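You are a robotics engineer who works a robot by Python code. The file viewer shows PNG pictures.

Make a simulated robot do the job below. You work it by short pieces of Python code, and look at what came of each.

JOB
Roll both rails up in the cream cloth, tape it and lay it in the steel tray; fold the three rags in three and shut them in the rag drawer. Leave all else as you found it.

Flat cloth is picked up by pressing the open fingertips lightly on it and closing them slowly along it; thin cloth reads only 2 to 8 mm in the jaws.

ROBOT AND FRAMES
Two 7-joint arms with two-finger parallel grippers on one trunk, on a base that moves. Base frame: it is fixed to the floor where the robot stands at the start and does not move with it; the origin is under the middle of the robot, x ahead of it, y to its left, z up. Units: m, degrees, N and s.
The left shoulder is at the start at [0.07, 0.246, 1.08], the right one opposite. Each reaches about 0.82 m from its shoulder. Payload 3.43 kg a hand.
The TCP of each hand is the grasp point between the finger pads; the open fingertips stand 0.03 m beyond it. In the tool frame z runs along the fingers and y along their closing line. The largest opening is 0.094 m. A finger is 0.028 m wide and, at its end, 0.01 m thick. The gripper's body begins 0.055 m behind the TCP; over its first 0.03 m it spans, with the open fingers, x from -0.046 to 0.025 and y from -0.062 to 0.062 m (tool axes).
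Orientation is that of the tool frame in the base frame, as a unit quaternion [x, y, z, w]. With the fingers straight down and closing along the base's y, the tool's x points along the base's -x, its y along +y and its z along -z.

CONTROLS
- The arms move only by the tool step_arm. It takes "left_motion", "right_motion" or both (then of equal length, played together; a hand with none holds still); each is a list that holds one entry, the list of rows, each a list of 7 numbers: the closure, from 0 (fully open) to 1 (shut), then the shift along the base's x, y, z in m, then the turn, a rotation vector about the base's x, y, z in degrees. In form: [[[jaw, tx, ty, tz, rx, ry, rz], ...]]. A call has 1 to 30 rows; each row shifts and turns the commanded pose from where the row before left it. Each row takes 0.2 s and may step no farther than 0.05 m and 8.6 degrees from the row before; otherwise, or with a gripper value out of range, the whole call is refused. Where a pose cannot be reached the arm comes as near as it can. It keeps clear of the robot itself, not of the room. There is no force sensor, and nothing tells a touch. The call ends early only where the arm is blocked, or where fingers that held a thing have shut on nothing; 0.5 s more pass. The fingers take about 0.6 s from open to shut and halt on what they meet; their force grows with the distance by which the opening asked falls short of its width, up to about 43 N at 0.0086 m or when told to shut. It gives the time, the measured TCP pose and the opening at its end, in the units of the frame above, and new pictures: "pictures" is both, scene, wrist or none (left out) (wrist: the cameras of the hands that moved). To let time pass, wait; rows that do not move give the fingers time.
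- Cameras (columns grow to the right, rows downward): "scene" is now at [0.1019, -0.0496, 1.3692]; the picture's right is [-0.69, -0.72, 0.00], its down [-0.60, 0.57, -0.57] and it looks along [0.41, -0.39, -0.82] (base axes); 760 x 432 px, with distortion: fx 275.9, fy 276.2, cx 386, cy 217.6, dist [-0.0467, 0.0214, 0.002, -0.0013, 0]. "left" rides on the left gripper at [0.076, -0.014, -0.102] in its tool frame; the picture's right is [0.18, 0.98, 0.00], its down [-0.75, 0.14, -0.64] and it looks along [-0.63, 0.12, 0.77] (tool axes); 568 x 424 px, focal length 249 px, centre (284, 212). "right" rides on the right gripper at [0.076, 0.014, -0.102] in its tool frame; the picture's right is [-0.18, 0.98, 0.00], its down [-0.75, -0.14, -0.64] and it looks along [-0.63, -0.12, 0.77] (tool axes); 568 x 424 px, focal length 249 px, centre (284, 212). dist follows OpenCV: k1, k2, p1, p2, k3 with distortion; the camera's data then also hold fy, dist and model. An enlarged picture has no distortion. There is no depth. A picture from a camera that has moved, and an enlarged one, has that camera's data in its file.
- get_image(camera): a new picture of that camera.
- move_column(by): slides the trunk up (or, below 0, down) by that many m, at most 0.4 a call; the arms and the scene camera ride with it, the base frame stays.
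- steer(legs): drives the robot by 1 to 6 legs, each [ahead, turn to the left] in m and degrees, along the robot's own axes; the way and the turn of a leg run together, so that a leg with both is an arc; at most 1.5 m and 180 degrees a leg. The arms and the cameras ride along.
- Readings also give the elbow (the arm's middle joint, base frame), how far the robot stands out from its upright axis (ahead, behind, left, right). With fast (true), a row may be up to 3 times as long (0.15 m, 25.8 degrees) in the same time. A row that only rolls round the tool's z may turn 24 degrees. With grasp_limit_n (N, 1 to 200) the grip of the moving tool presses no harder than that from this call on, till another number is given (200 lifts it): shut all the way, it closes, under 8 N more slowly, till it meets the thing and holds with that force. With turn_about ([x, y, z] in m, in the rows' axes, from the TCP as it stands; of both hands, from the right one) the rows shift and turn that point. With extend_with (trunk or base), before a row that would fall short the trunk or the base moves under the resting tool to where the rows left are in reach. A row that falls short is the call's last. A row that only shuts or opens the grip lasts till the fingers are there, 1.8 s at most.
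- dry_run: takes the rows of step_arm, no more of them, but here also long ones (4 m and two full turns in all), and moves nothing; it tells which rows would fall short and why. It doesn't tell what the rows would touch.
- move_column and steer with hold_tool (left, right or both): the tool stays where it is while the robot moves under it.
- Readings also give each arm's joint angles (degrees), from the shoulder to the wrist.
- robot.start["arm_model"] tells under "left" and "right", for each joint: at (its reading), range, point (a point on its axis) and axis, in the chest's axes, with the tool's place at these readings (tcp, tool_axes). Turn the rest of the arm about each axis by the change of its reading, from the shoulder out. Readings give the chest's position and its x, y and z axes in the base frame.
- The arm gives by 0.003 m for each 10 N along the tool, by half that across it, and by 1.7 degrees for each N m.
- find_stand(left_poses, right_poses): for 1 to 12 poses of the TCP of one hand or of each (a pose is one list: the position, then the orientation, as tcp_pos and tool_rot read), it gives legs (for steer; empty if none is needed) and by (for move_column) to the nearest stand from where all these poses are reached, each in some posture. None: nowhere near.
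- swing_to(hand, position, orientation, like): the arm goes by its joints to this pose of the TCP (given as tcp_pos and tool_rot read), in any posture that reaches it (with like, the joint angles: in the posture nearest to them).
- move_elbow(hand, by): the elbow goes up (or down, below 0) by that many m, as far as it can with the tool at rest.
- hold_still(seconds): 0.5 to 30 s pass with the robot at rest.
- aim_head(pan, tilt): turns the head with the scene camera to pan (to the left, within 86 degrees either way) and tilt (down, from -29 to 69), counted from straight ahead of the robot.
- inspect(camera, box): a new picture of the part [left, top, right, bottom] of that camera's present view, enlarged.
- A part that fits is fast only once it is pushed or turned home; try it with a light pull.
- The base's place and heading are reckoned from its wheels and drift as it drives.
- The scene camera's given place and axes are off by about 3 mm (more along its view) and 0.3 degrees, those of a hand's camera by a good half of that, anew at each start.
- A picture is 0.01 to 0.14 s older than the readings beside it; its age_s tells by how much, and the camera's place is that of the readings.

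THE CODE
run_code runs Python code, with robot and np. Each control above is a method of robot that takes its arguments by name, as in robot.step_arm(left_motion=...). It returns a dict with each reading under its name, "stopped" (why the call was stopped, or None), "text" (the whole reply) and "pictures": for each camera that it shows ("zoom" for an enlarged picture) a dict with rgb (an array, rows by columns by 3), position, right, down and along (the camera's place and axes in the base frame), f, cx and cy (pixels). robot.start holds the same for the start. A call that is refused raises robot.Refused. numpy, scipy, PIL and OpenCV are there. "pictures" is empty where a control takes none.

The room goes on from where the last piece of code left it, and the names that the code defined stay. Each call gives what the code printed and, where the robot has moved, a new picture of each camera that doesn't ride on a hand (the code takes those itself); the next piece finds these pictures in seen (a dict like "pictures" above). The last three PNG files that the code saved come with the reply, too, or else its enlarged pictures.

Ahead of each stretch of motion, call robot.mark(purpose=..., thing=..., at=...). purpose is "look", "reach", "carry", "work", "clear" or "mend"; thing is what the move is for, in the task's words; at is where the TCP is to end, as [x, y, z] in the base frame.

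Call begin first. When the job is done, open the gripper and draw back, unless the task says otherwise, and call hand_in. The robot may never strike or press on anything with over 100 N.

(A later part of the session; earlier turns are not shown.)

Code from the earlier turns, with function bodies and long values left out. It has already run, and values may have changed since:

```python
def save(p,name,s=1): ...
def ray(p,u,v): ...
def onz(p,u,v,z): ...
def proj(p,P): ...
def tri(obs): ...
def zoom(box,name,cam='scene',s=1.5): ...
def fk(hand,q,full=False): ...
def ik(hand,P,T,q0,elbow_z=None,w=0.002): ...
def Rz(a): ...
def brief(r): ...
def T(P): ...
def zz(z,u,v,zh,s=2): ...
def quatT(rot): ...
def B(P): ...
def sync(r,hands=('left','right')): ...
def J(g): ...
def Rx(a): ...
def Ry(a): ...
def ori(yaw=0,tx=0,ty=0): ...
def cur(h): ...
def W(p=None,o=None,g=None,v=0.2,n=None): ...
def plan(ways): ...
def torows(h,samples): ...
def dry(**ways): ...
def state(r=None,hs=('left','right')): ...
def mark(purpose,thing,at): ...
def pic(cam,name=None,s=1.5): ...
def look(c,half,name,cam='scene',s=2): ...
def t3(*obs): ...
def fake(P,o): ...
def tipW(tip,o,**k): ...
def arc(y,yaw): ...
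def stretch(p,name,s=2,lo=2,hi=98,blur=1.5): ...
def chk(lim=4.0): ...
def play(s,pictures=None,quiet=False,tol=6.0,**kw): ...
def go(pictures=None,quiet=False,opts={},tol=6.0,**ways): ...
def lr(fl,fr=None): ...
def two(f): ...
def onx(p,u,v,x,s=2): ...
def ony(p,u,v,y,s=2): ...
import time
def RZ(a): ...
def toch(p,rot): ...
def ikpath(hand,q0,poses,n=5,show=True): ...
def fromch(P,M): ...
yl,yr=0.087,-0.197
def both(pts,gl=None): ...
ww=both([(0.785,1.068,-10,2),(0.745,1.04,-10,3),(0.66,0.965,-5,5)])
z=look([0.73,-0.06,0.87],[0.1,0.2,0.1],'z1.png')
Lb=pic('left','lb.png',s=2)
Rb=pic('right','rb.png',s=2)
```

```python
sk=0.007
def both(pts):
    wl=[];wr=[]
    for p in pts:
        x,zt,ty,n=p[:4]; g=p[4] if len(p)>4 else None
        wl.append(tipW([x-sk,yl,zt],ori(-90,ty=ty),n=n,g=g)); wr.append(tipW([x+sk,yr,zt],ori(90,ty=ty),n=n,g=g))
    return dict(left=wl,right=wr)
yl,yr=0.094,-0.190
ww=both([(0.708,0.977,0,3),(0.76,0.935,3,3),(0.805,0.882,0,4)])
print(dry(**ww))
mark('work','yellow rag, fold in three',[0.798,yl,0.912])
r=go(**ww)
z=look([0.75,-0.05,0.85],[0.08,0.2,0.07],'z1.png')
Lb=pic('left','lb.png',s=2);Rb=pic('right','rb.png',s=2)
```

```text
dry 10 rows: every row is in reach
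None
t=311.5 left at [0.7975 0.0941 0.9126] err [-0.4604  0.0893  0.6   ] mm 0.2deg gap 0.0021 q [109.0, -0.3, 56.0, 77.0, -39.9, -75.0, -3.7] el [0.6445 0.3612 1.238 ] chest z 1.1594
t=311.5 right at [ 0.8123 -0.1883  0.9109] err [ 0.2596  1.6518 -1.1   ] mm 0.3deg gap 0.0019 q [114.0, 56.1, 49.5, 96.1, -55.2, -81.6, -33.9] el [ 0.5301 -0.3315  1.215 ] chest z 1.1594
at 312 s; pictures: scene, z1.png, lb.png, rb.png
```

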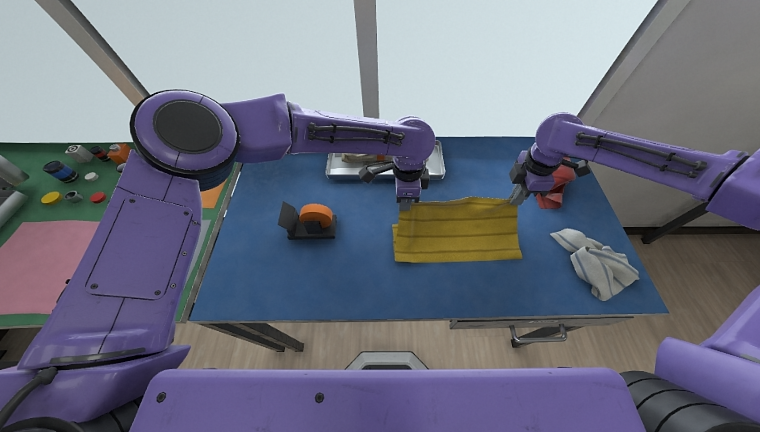

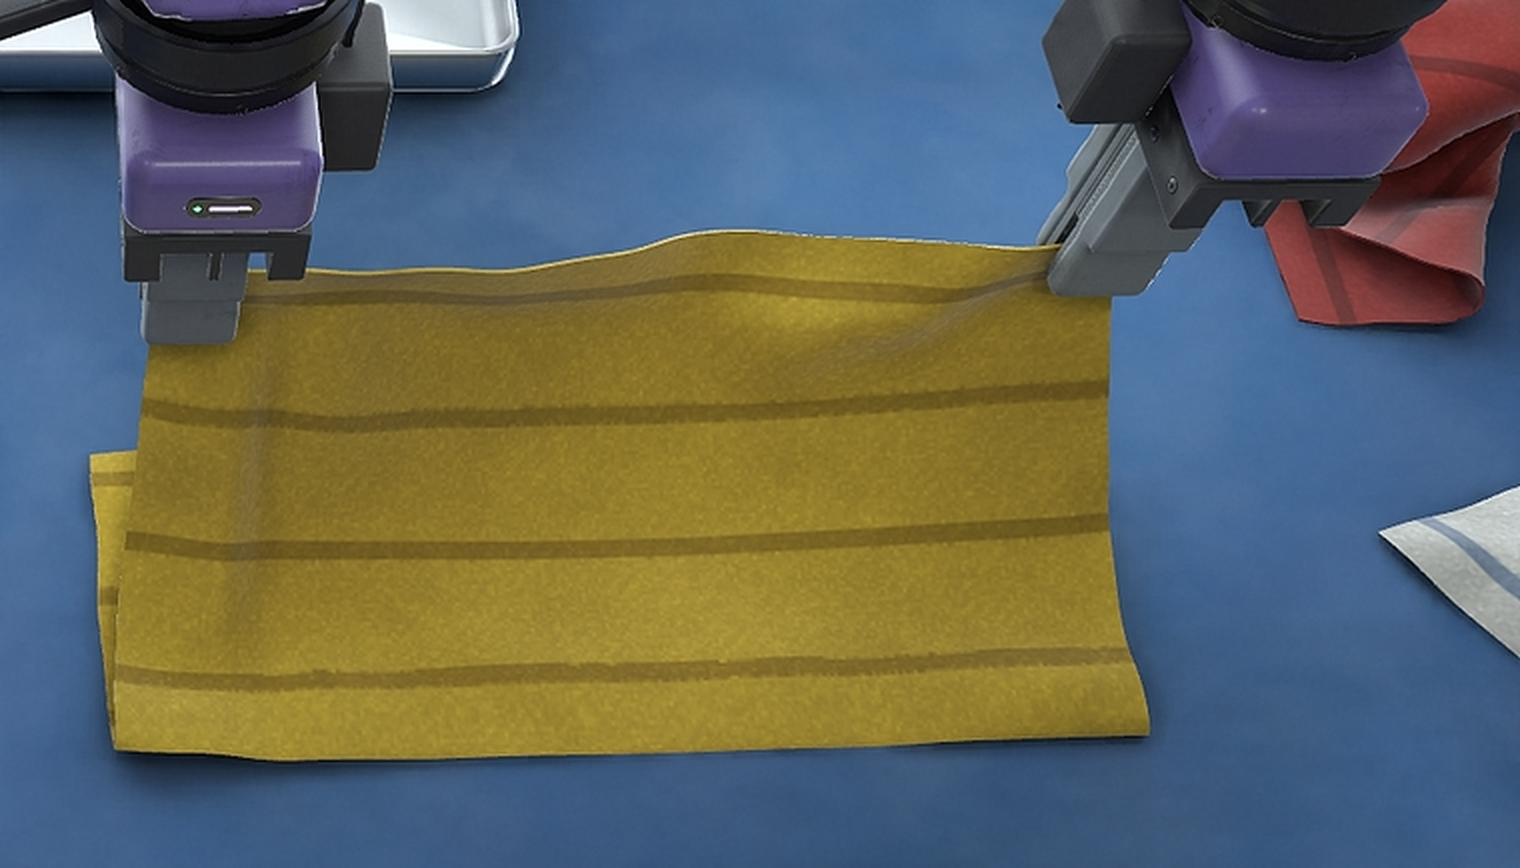

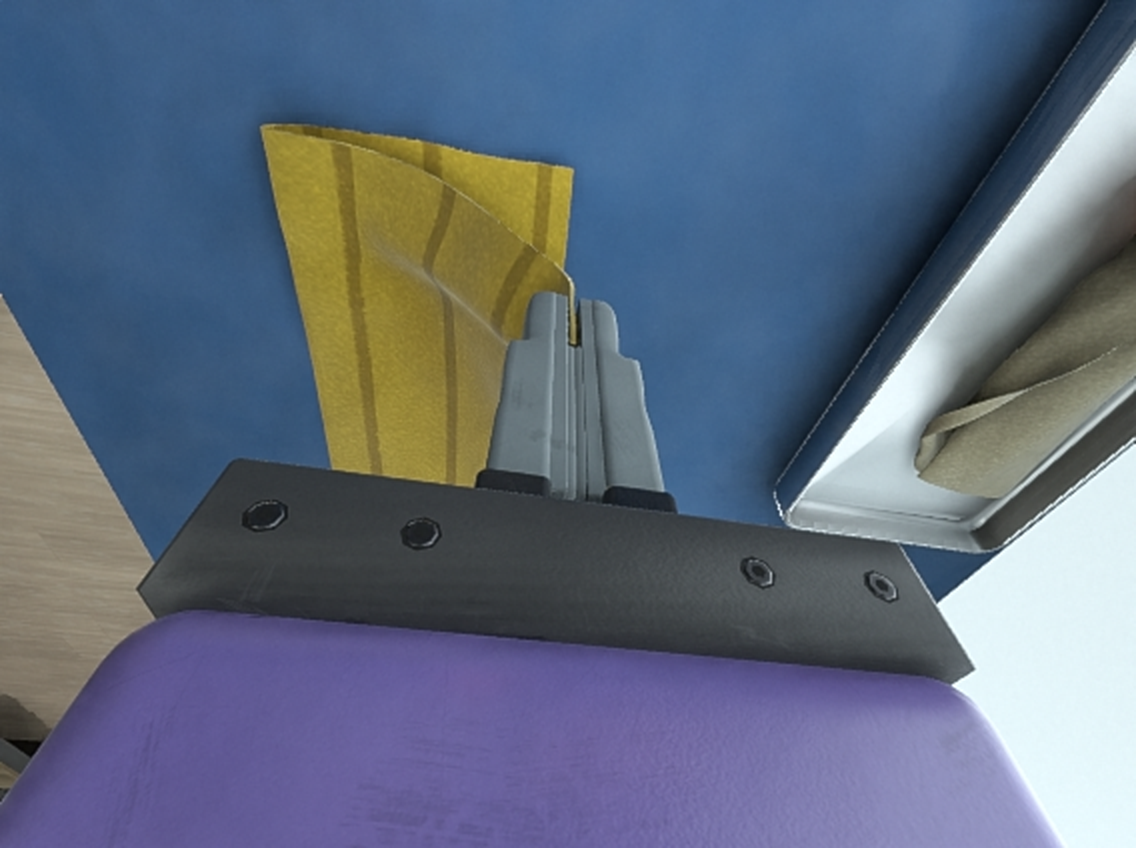

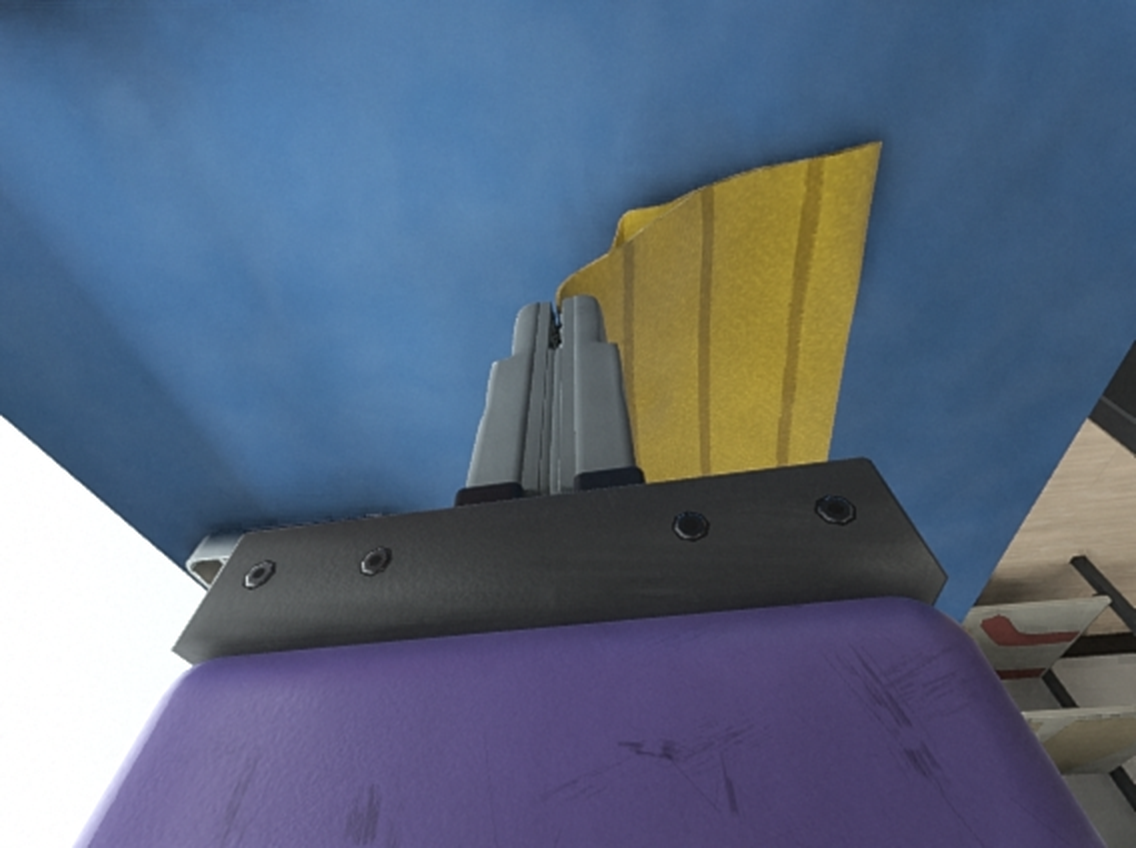

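```python
print('fold',zz(z,114,750,0.805),zz(z,600,755,0.805),zz(z,1150,736,0.805), zz(Lb,261,127,0.805),zz(Rb,882,142,0.805))
print('free',zz(z,90,454,0.802),zz(Lb,574,168,0.802))
print('bottom stripes',zz(Lb,545,166,0.802),zz(Lb,431,143,0.802),zz(Lb,315,127,0.802))
print('top stripes',t3((z,116,677),(Lb,341,145)),t3((z,126,541),(Lb,450,186)),t3((z,142,406),(Lb,528,248)))
print('top stripes R',t3((z,1127,655),(Rb,817,158)),t3((z,1109,522),(Rb,707,189)),t3((z,1108,388),(Rb,629,243)))
```

```text
fold [0.6847 0.117  0.805 ] [ 0.6811 -0.0332  0.805 ] [ 0.6853 -0.205   0.805 ] [0.6779 0.1183 0.805 ] [ 0.6924 -0.2053  0.805 ]
free [0.793  0.1217 0.802 ] [0.7938 0.1253 0.802 ]
bottom stripes [0.7825 0.1239 0.802 ] [0.7387 0.1238 0.802 ] [0.6962 0.1212 0.802 ]
top stripes (array([0.7075, 0.117 , 0.808 ]), [0.0014, 0.0014]) (array([0.7497, 0.1131, 0.8191]), [0.0017, 0.0017]) (array([0.7813, 0.1076, 0.8498]), [0.0014, 0.0014])
top stripes R (array([ 0.7141, -0.2048,  0.8042]), [0.0012, 0.0012]) (array([ 0.7568, -0.2054,  0.8156]), [0.002, 0.002]) (array([ 0.789 , -0.2019,  0.8457]), [0.0016, 0.0016])
at 312 s; pictures: none, as the robot has not moved
```

```python
sk=0.005; yl,yr=0.096,-0.188
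ww=both([(0.805,0.918,0,4)])
r=go(**ww,quiet=True)
z=look([0.75,-0.05,0.85],[0.08,0.2,0.07],'z1.png')
Lb=pic('left','lb.png',s=2);Rb=pic('right','rb.png',s=2)
```

```text
at 314 s; pictures: scene, z1.png, lb.png, rb.png
```

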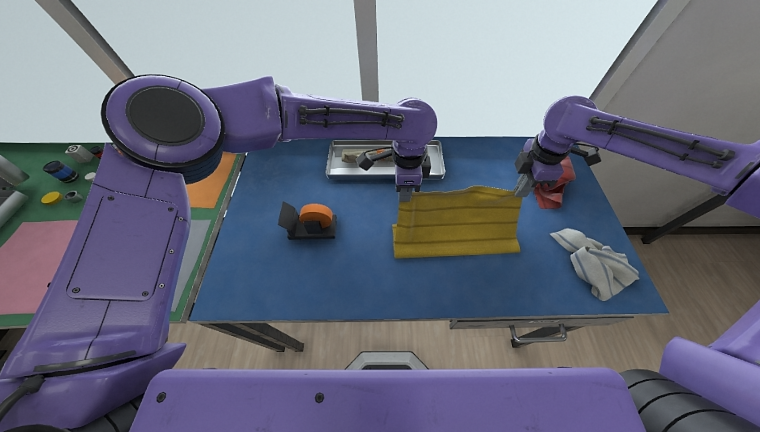

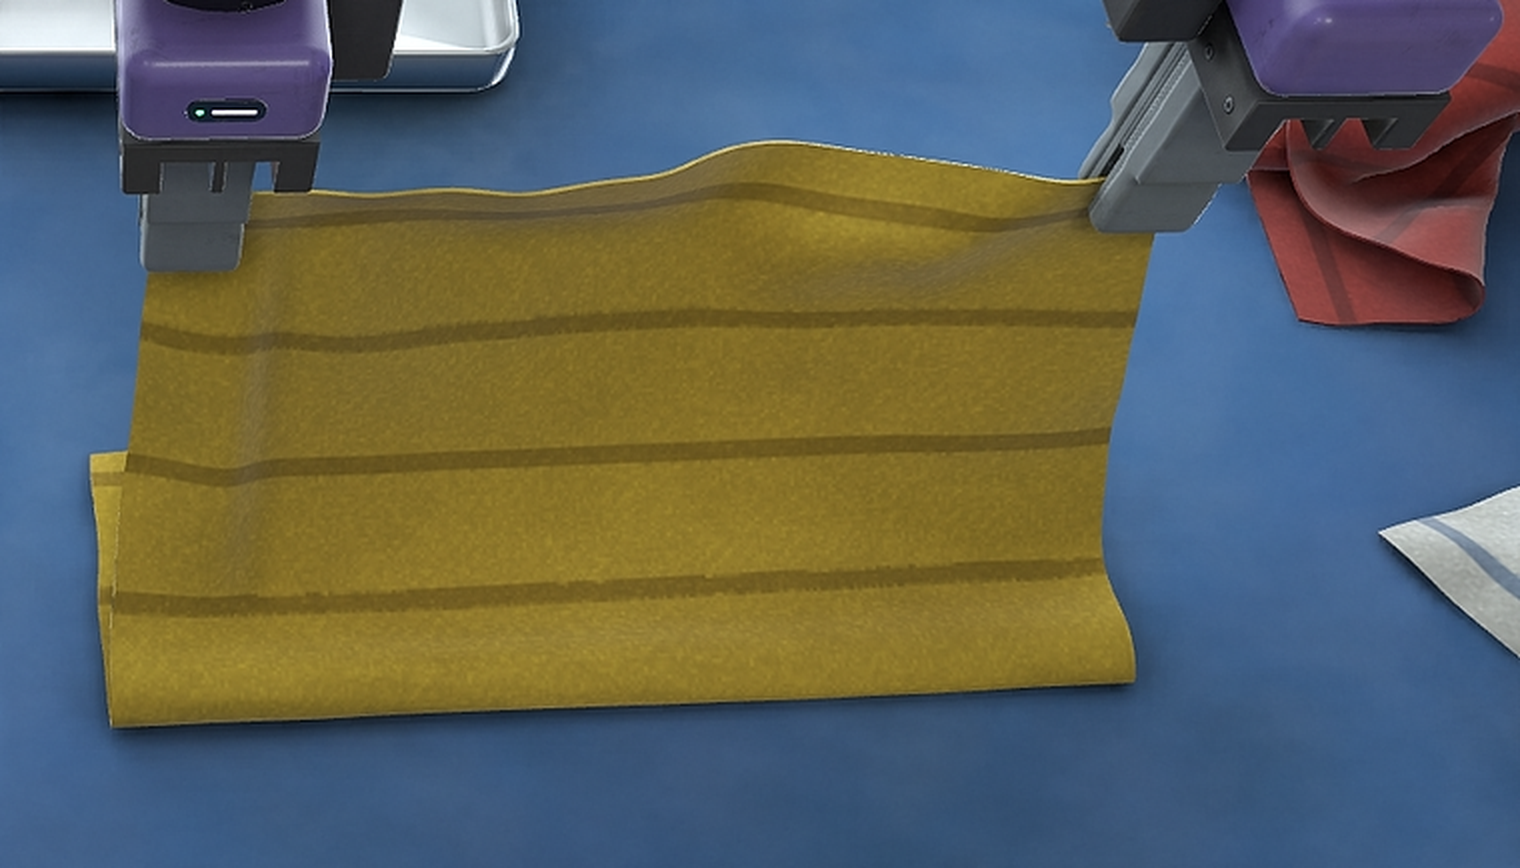

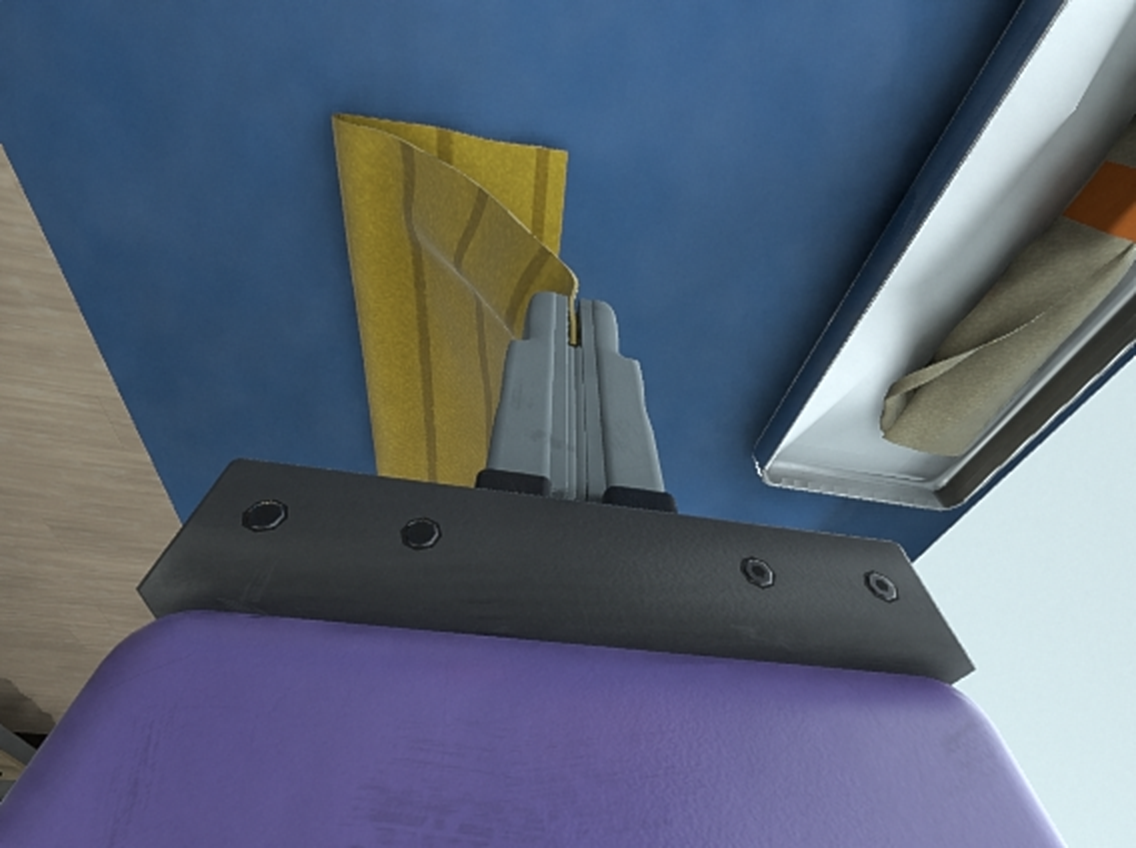

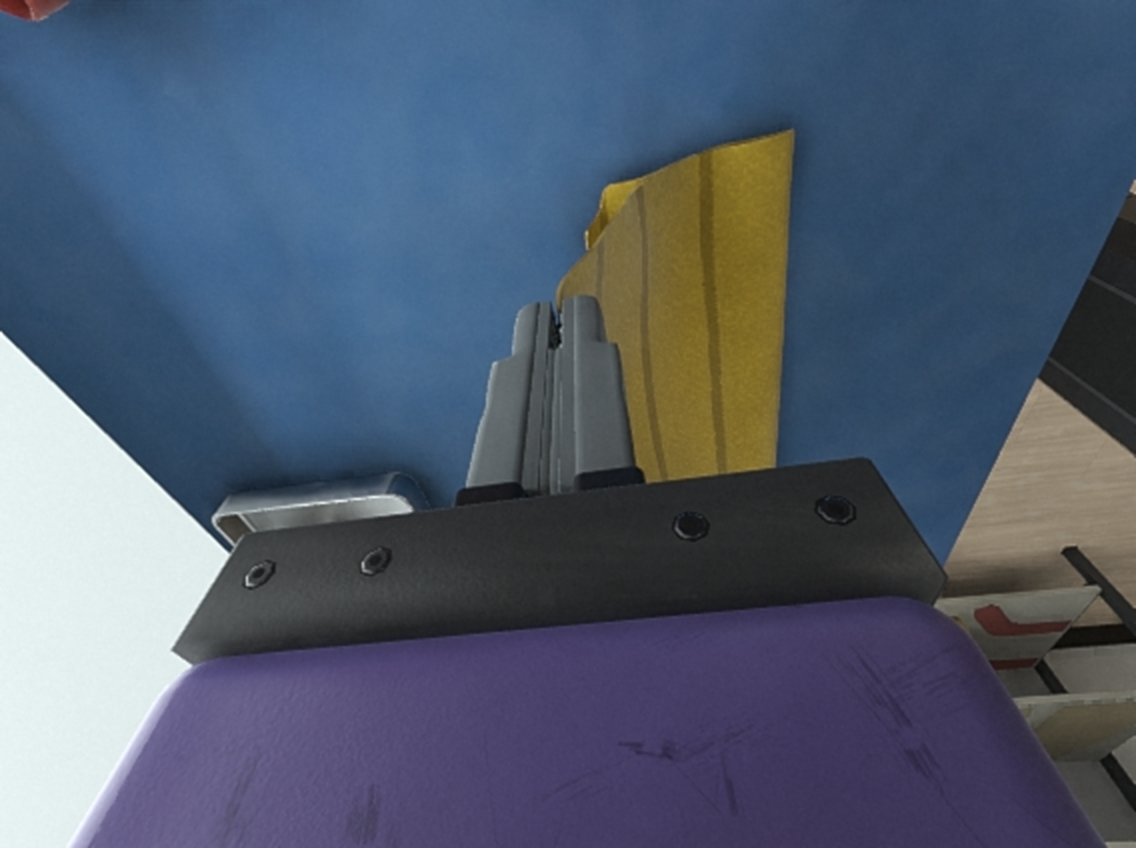

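```python
print('fold',zz(z,110,727,0.804),zz(z,1135,682,0.804), zz(Lb,333,115,0.804),zz(Rb,794,129,0.804),'free',zz(Rb,586,240,0.803))
ww=both([(0.835,0.893,0,2),(0.853,0.862,0,2),(0.812,0.866,-10,3),(0.77,0.85,-28,3),(0.728,0.822,-45,4)])
print(dry(**ww))
mark('work','yellow rag, fold in three',[0.70,yl,0.843])
r=go(**ww)
z=look([0.75,-0.05,0.82],[0.08,0.2,0.03],'z1.png')
Lb=pic('left','lb.png',s=2);Rb=pic('right','rb.png',s=2)
```

```text
fold [0.6929 0.1181 0.804 ] [ 0.7041 -0.2057  0.804 ] [0.6927 0.1207 0.804 ] [ 0.7093 -0.2049  0.804 ] free [ 0.805  -0.1744  0.803 ]
dry 14 rows: every row is in reach
None
t=317.1 left at [0.7016 0.0958 0.8441] err [-0.1456 -0.1728  0.8868] mm 0.3deg gap 0.0021 q [113.1, -15.6, 45.3, 112.1, -104.4, -78.4, 77.1] el [0.6247 0.2893 1.248 ] chest z 1.1597
t=317.1 right at [ 0.7124 -0.1868  0.8424] err [ 0.648   1.235  -0.8132] mm 0.2deg gap 0.0019 q [106.8, 92.9, 33.8, 135.1, -158.7, -50.8, 4.8] el [ 0.3657 -0.3923  1.137 ] chest z 1.1597
at 317 s; pictures: scene, z1.png, lb.png, rb.png
```

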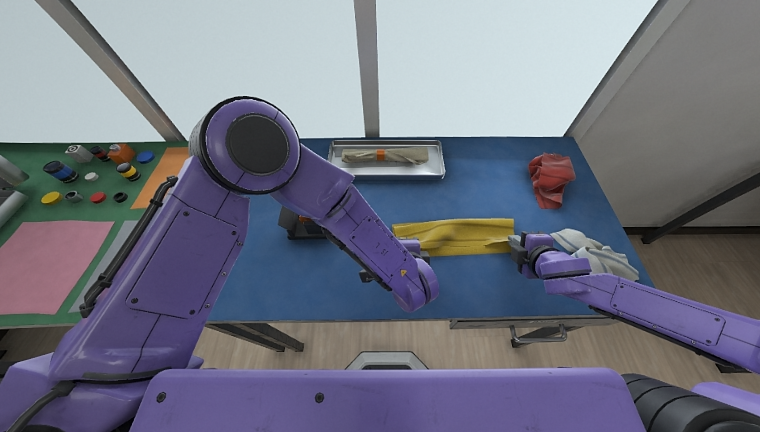

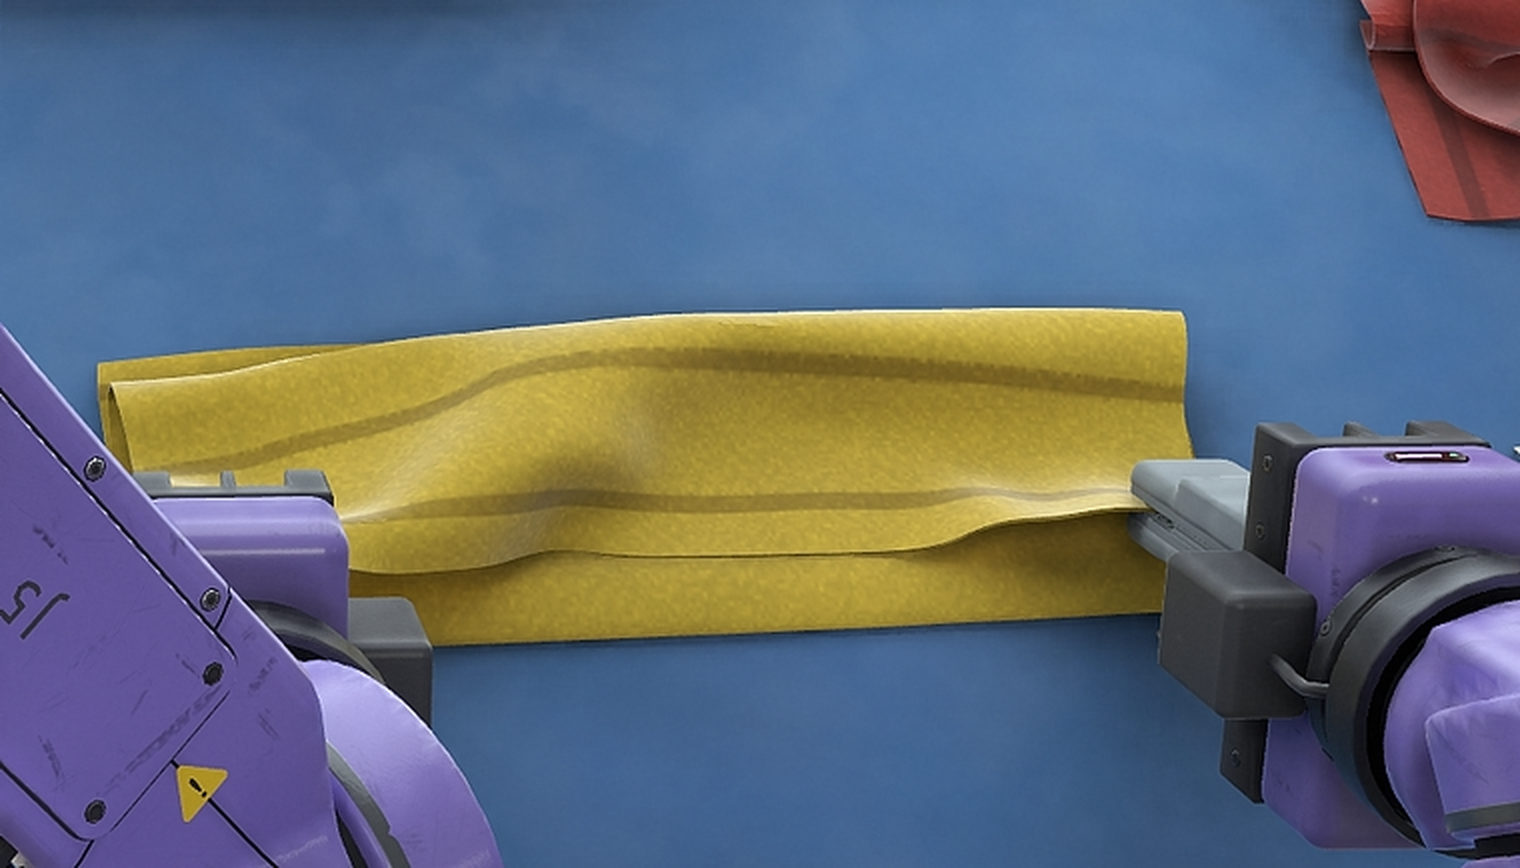

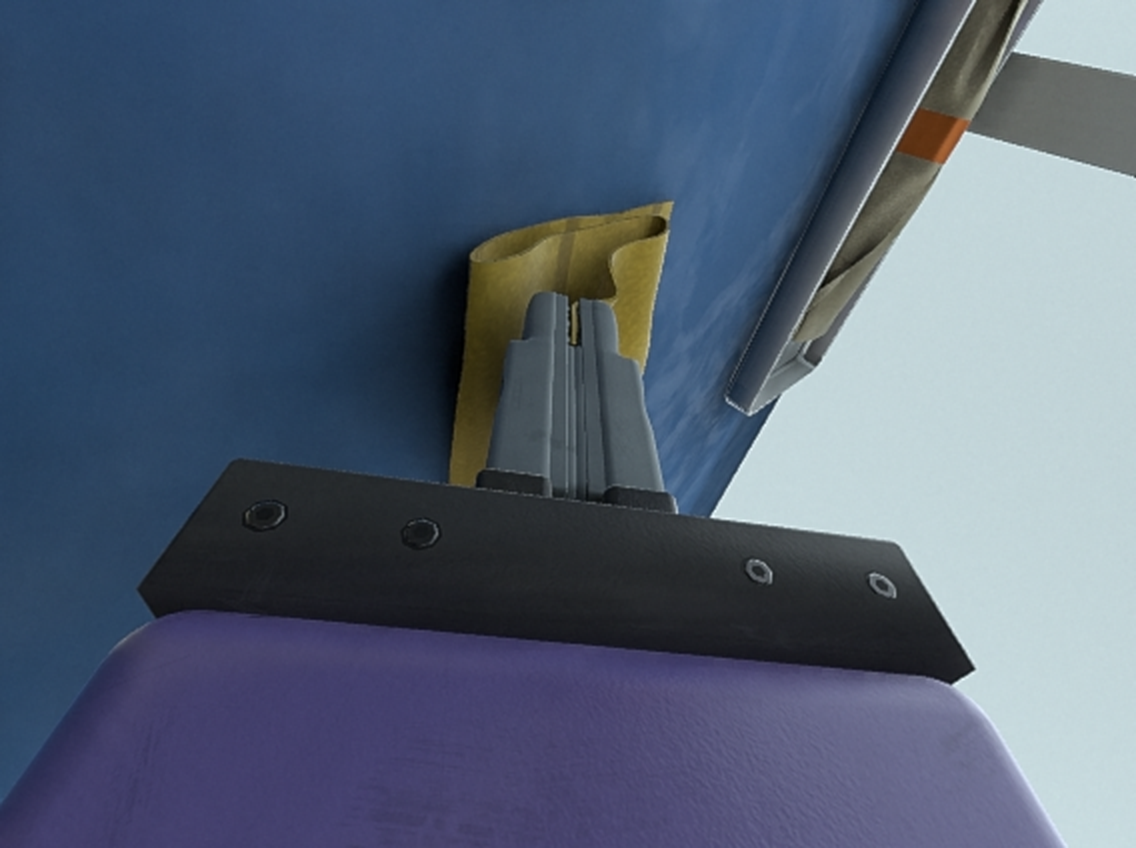

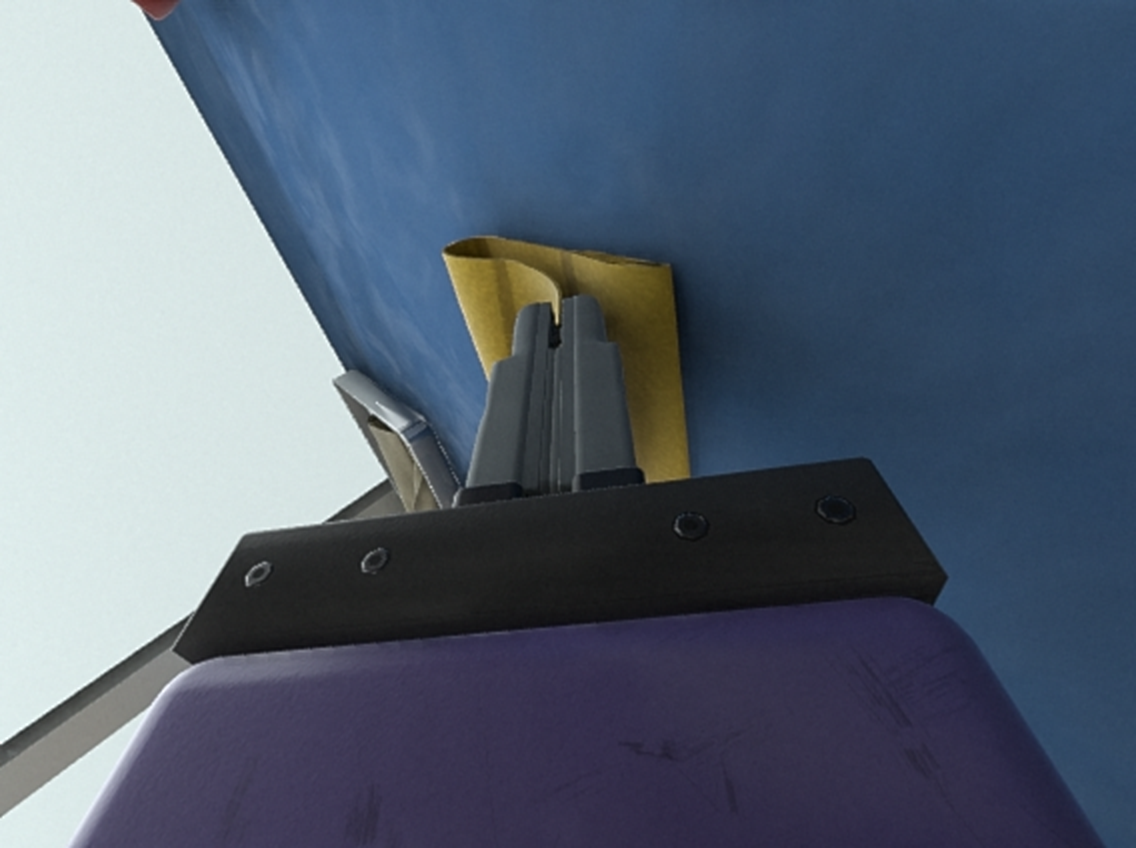

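```python
ww=both([(0.718,0.819,-42,2)])
r=go(**ww,quiet=True)
mark('clear','yellow rag',[0.66,yl,0.93])
ww=both([(0.717,0.821,-42,3,0.014),(0.688,0.832,-40,3,0.016),(0.68,0.90,-15,5,0.03)])
print(dry(**ww))
r=go(**ww)
z=look([0.75,-0.05,0.81],[0.08,0.2,0.02],'z1.png')
Lb=pic('left','lb.png',s=2);Rb=pic('right','rb.png',s=2)
print(r['stands out'],r['trunk travel left (down, up)'],r['robot x, y, heading'])
```

```text
dry 11 rows: every row is in reach
None
t=321.1 left at [0.6666 0.0958 0.9297] err [-0.6126 -0.2129  0.7222] mm 0.2deg gap 0.0298 q [115.4, 6.0, 63.9, 114.3, -69.5, -74.4, 37.5] el [0.6345 0.3906 1.274 ] chest z 1.1608
t=321.1 right at [ 0.6777 -0.1862  0.9282] err [ 0.4173  1.79   -0.7778] mm 0.2deg gap 0.0302 q [112.1, 94.4, 58.1, 137.5, -83.6, -87.6, -18.9] el [ 0.3657 -0.3922  1.147 ] chest z 1.1608
[0.42, 0.27, 0.32, 0.61] [-0.74, 0.1] [0.3196, 0.054, -17.8]
at 321 s; pictures: scene, z1.png, lb.png, rb.png
```

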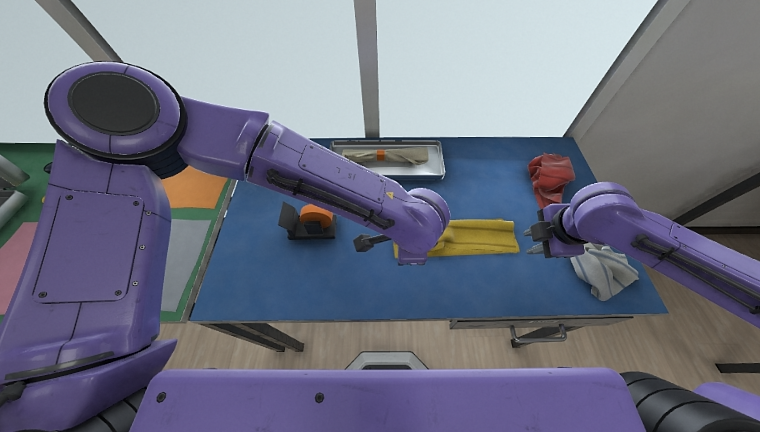

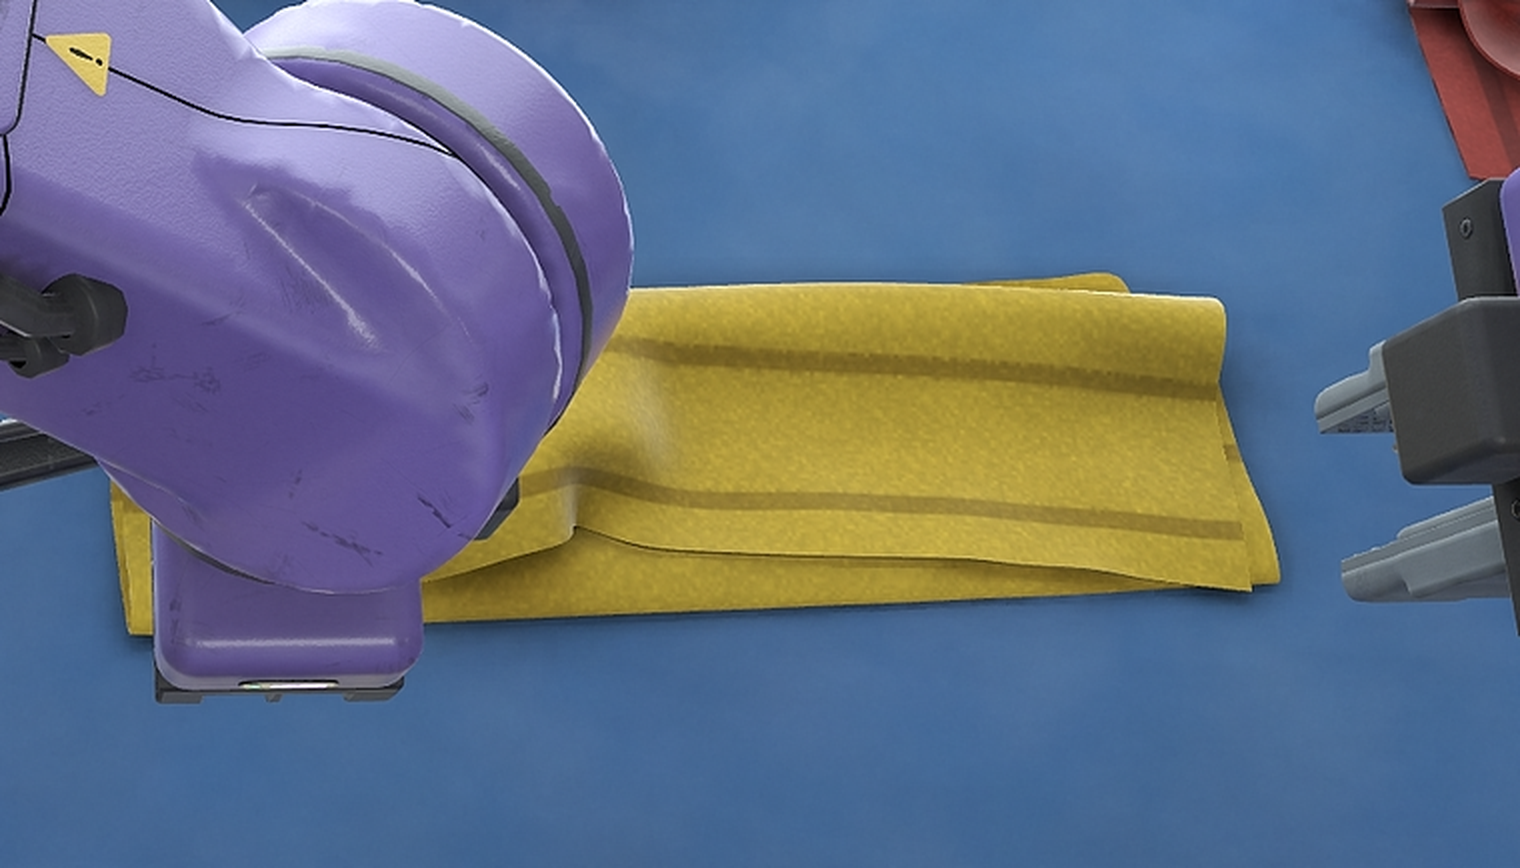

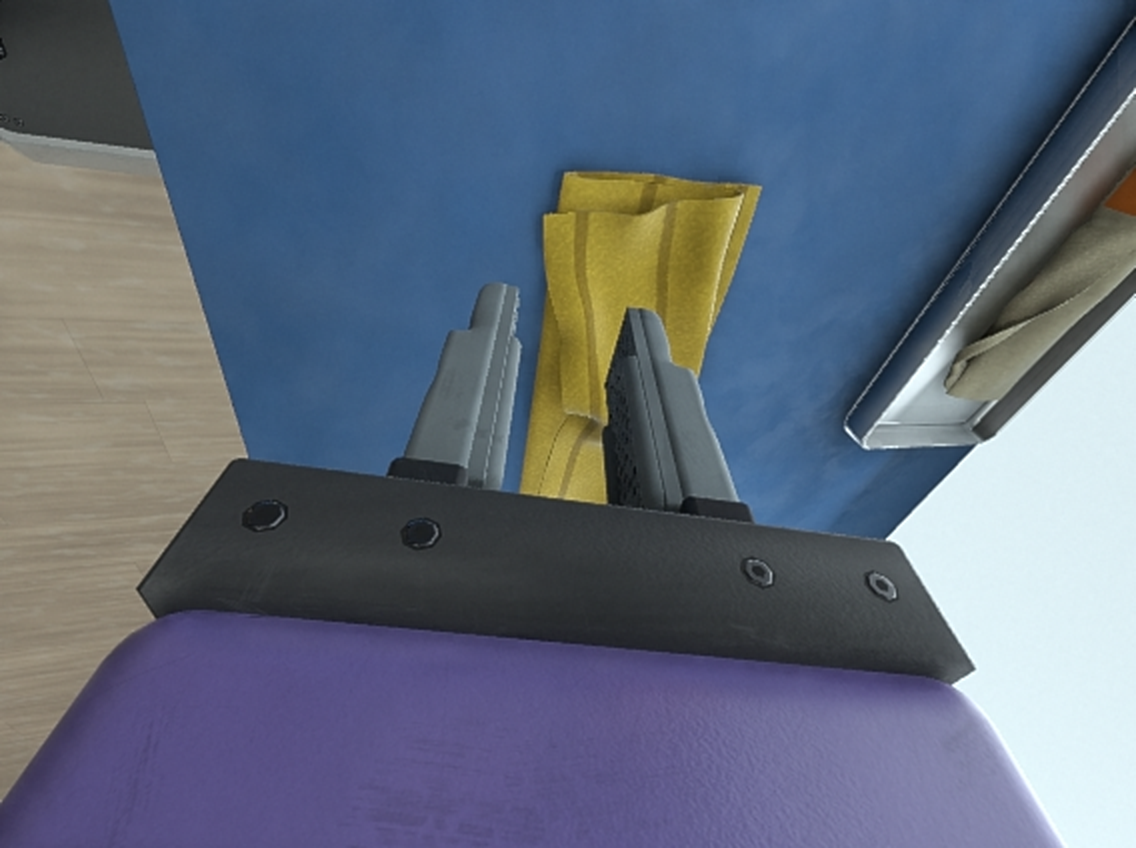

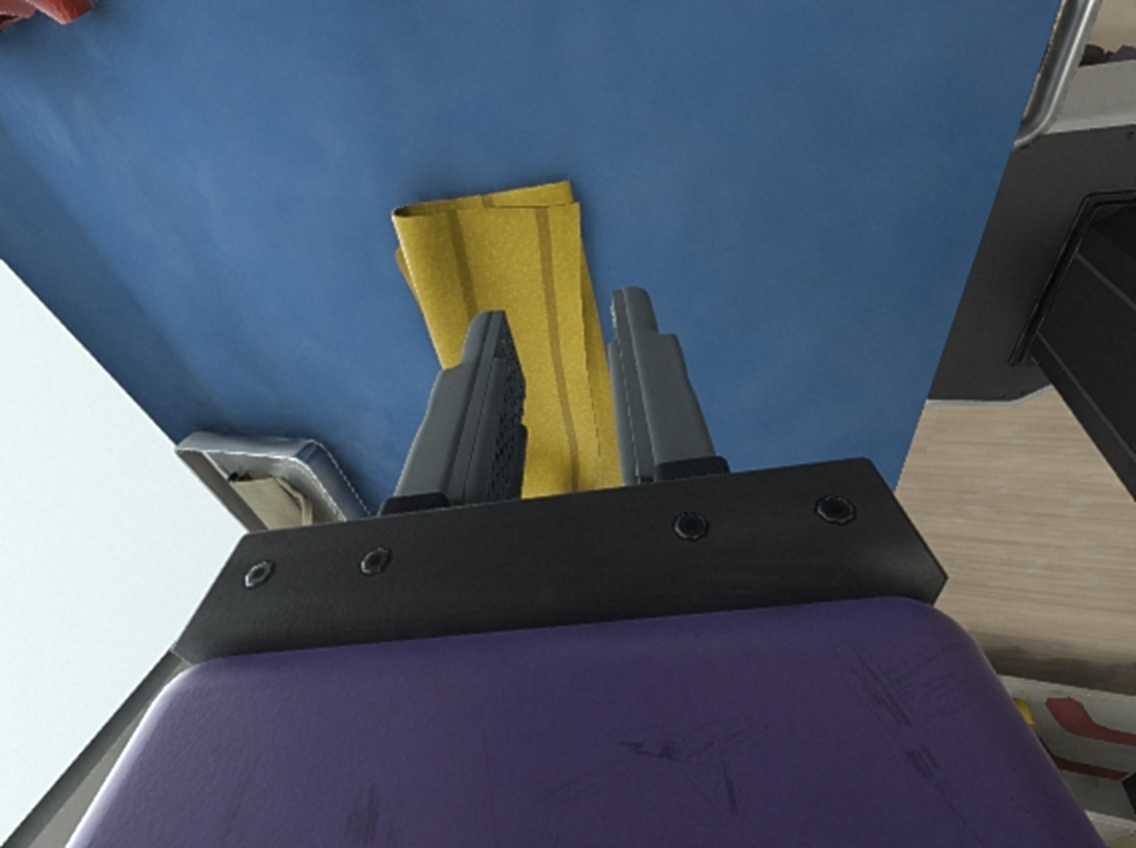

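```python
for zh in (0.15,0.2,0.25,0.3,0.35):
    print(zh,zz(Rb,1090,207,zh),zz(Rb,1027,343,zh),'plate',zz(Rb,1030,397,zh))
z=look([0.53,-0.25,0.74],[0.04,0.25,0.06],'z1.png')
z2=look([0.93,-0.37,0.82],[0.11,0.09,0.03],'z2.png')
```

```text
0.15 [0.1816 0.0814 0.15  ] [0.1818 0.3015 0.15  ] plate [0.1414 0.4149 0.15  ]
0.2 [0.2077 0.0618 0.2   ] [0.2079 0.2693 0.2   ] plate [0.1698 0.3762 0.2   ]
0.25 [0.2338 0.0421 0.25  ] [0.234 0.237 0.25 ] plate [0.1982 0.3374 0.25  ]
0.3 [0.2599 0.0225 0.3   ] [0.2601 0.2048 0.3   ] plate [0.2266 0.2987 0.3   ]
0.35 [0.2861 0.0029 0.35  ] [0.2862 0.1725 0.35  ] plate [0.2551 0.2599 0.35  ]
at 321 s; pictures: z1.png, z2.png
```

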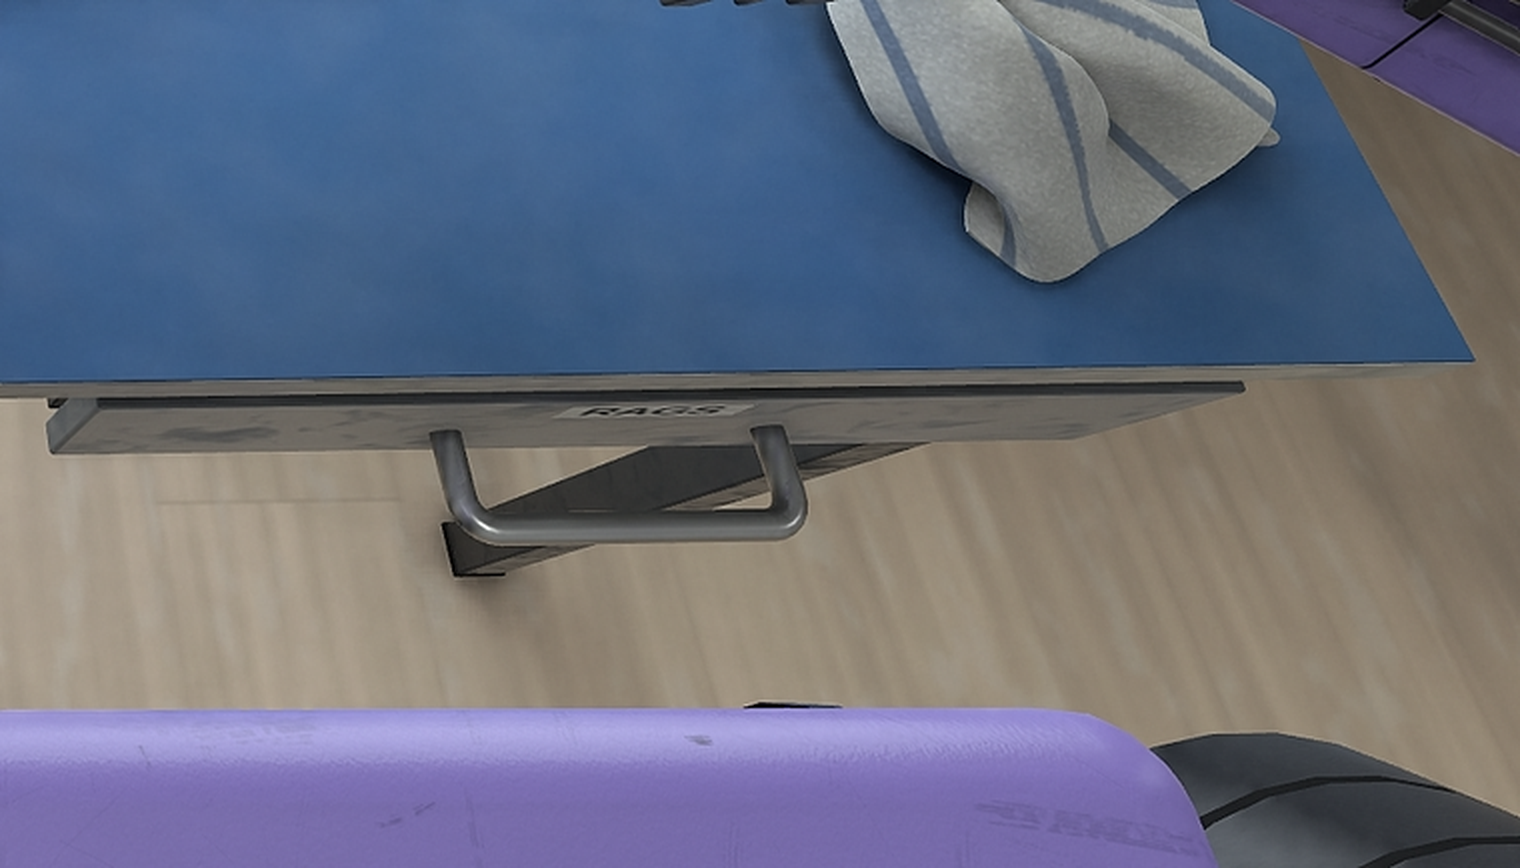

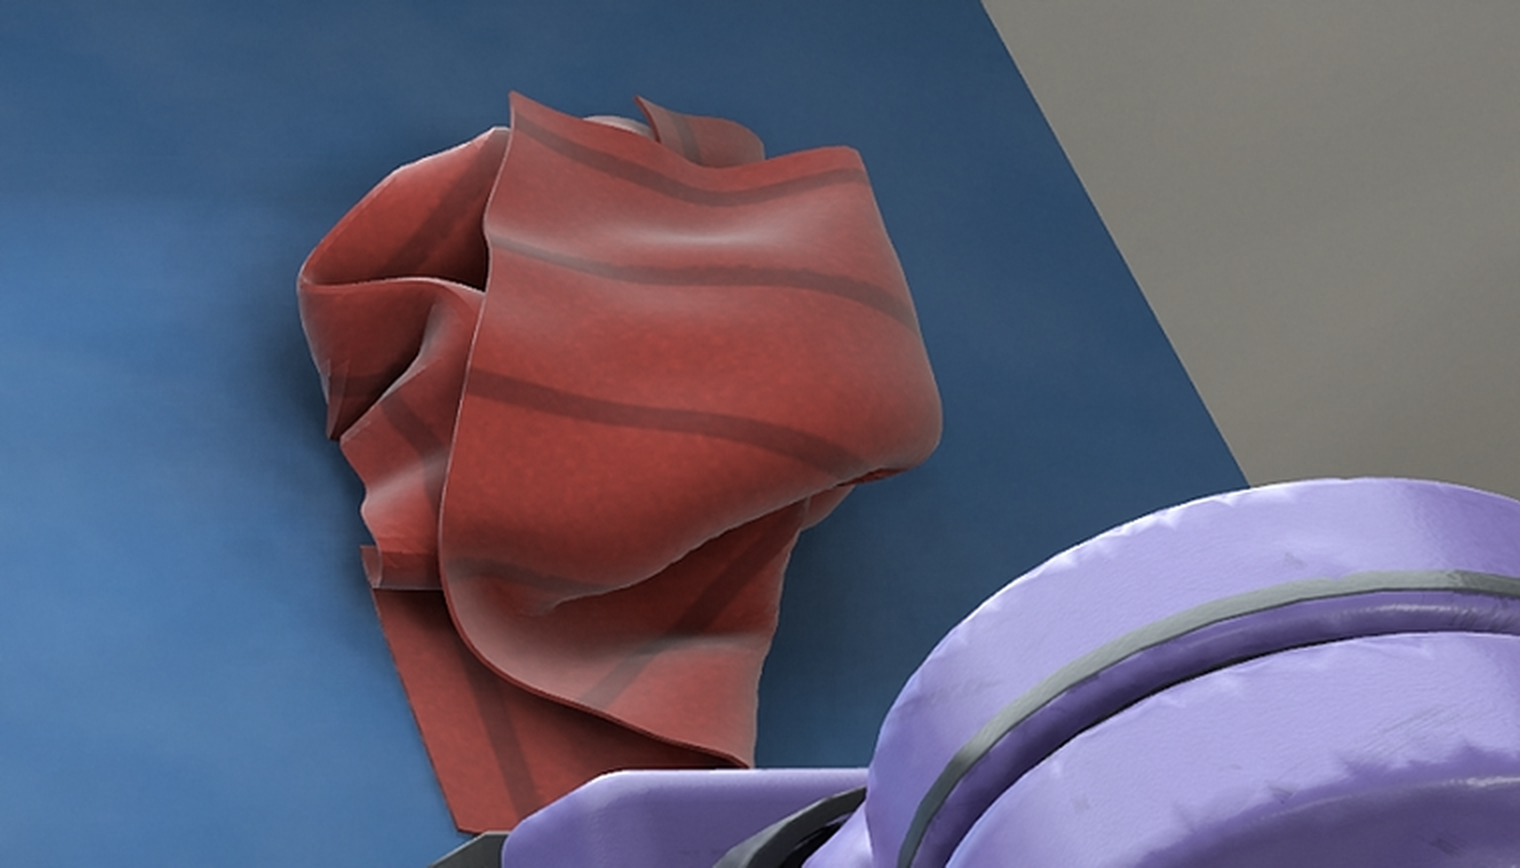

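```python
print('handle',t3((z,640,525),(Rb,1068,70)), [zz(z,640,525,h) for h in (0.72,0.73,0.74)], 'corner red',zz(z2,458,830,0.802))
mark('look','way to the rag drawer',cur('right')[0])
r=robot.aim_head(pan=-70,tilt=45)
save(r['pictures']['scene'],'s0.png',2)
```

```text
handle (array([ 0.5125, -0.2154,  0.7538]), [0.0122, 0.0122]) [array([ 0.5078, -0.2419,  0.72  ]), array([ 0.5065, -0.2367,  0.73  ]), array([ 0.5052, -0.2314,  0.74  ])] corner red [ 0.8424 -0.3021  0.802 ]
at 323 s; pictures: scene, s0.png
```

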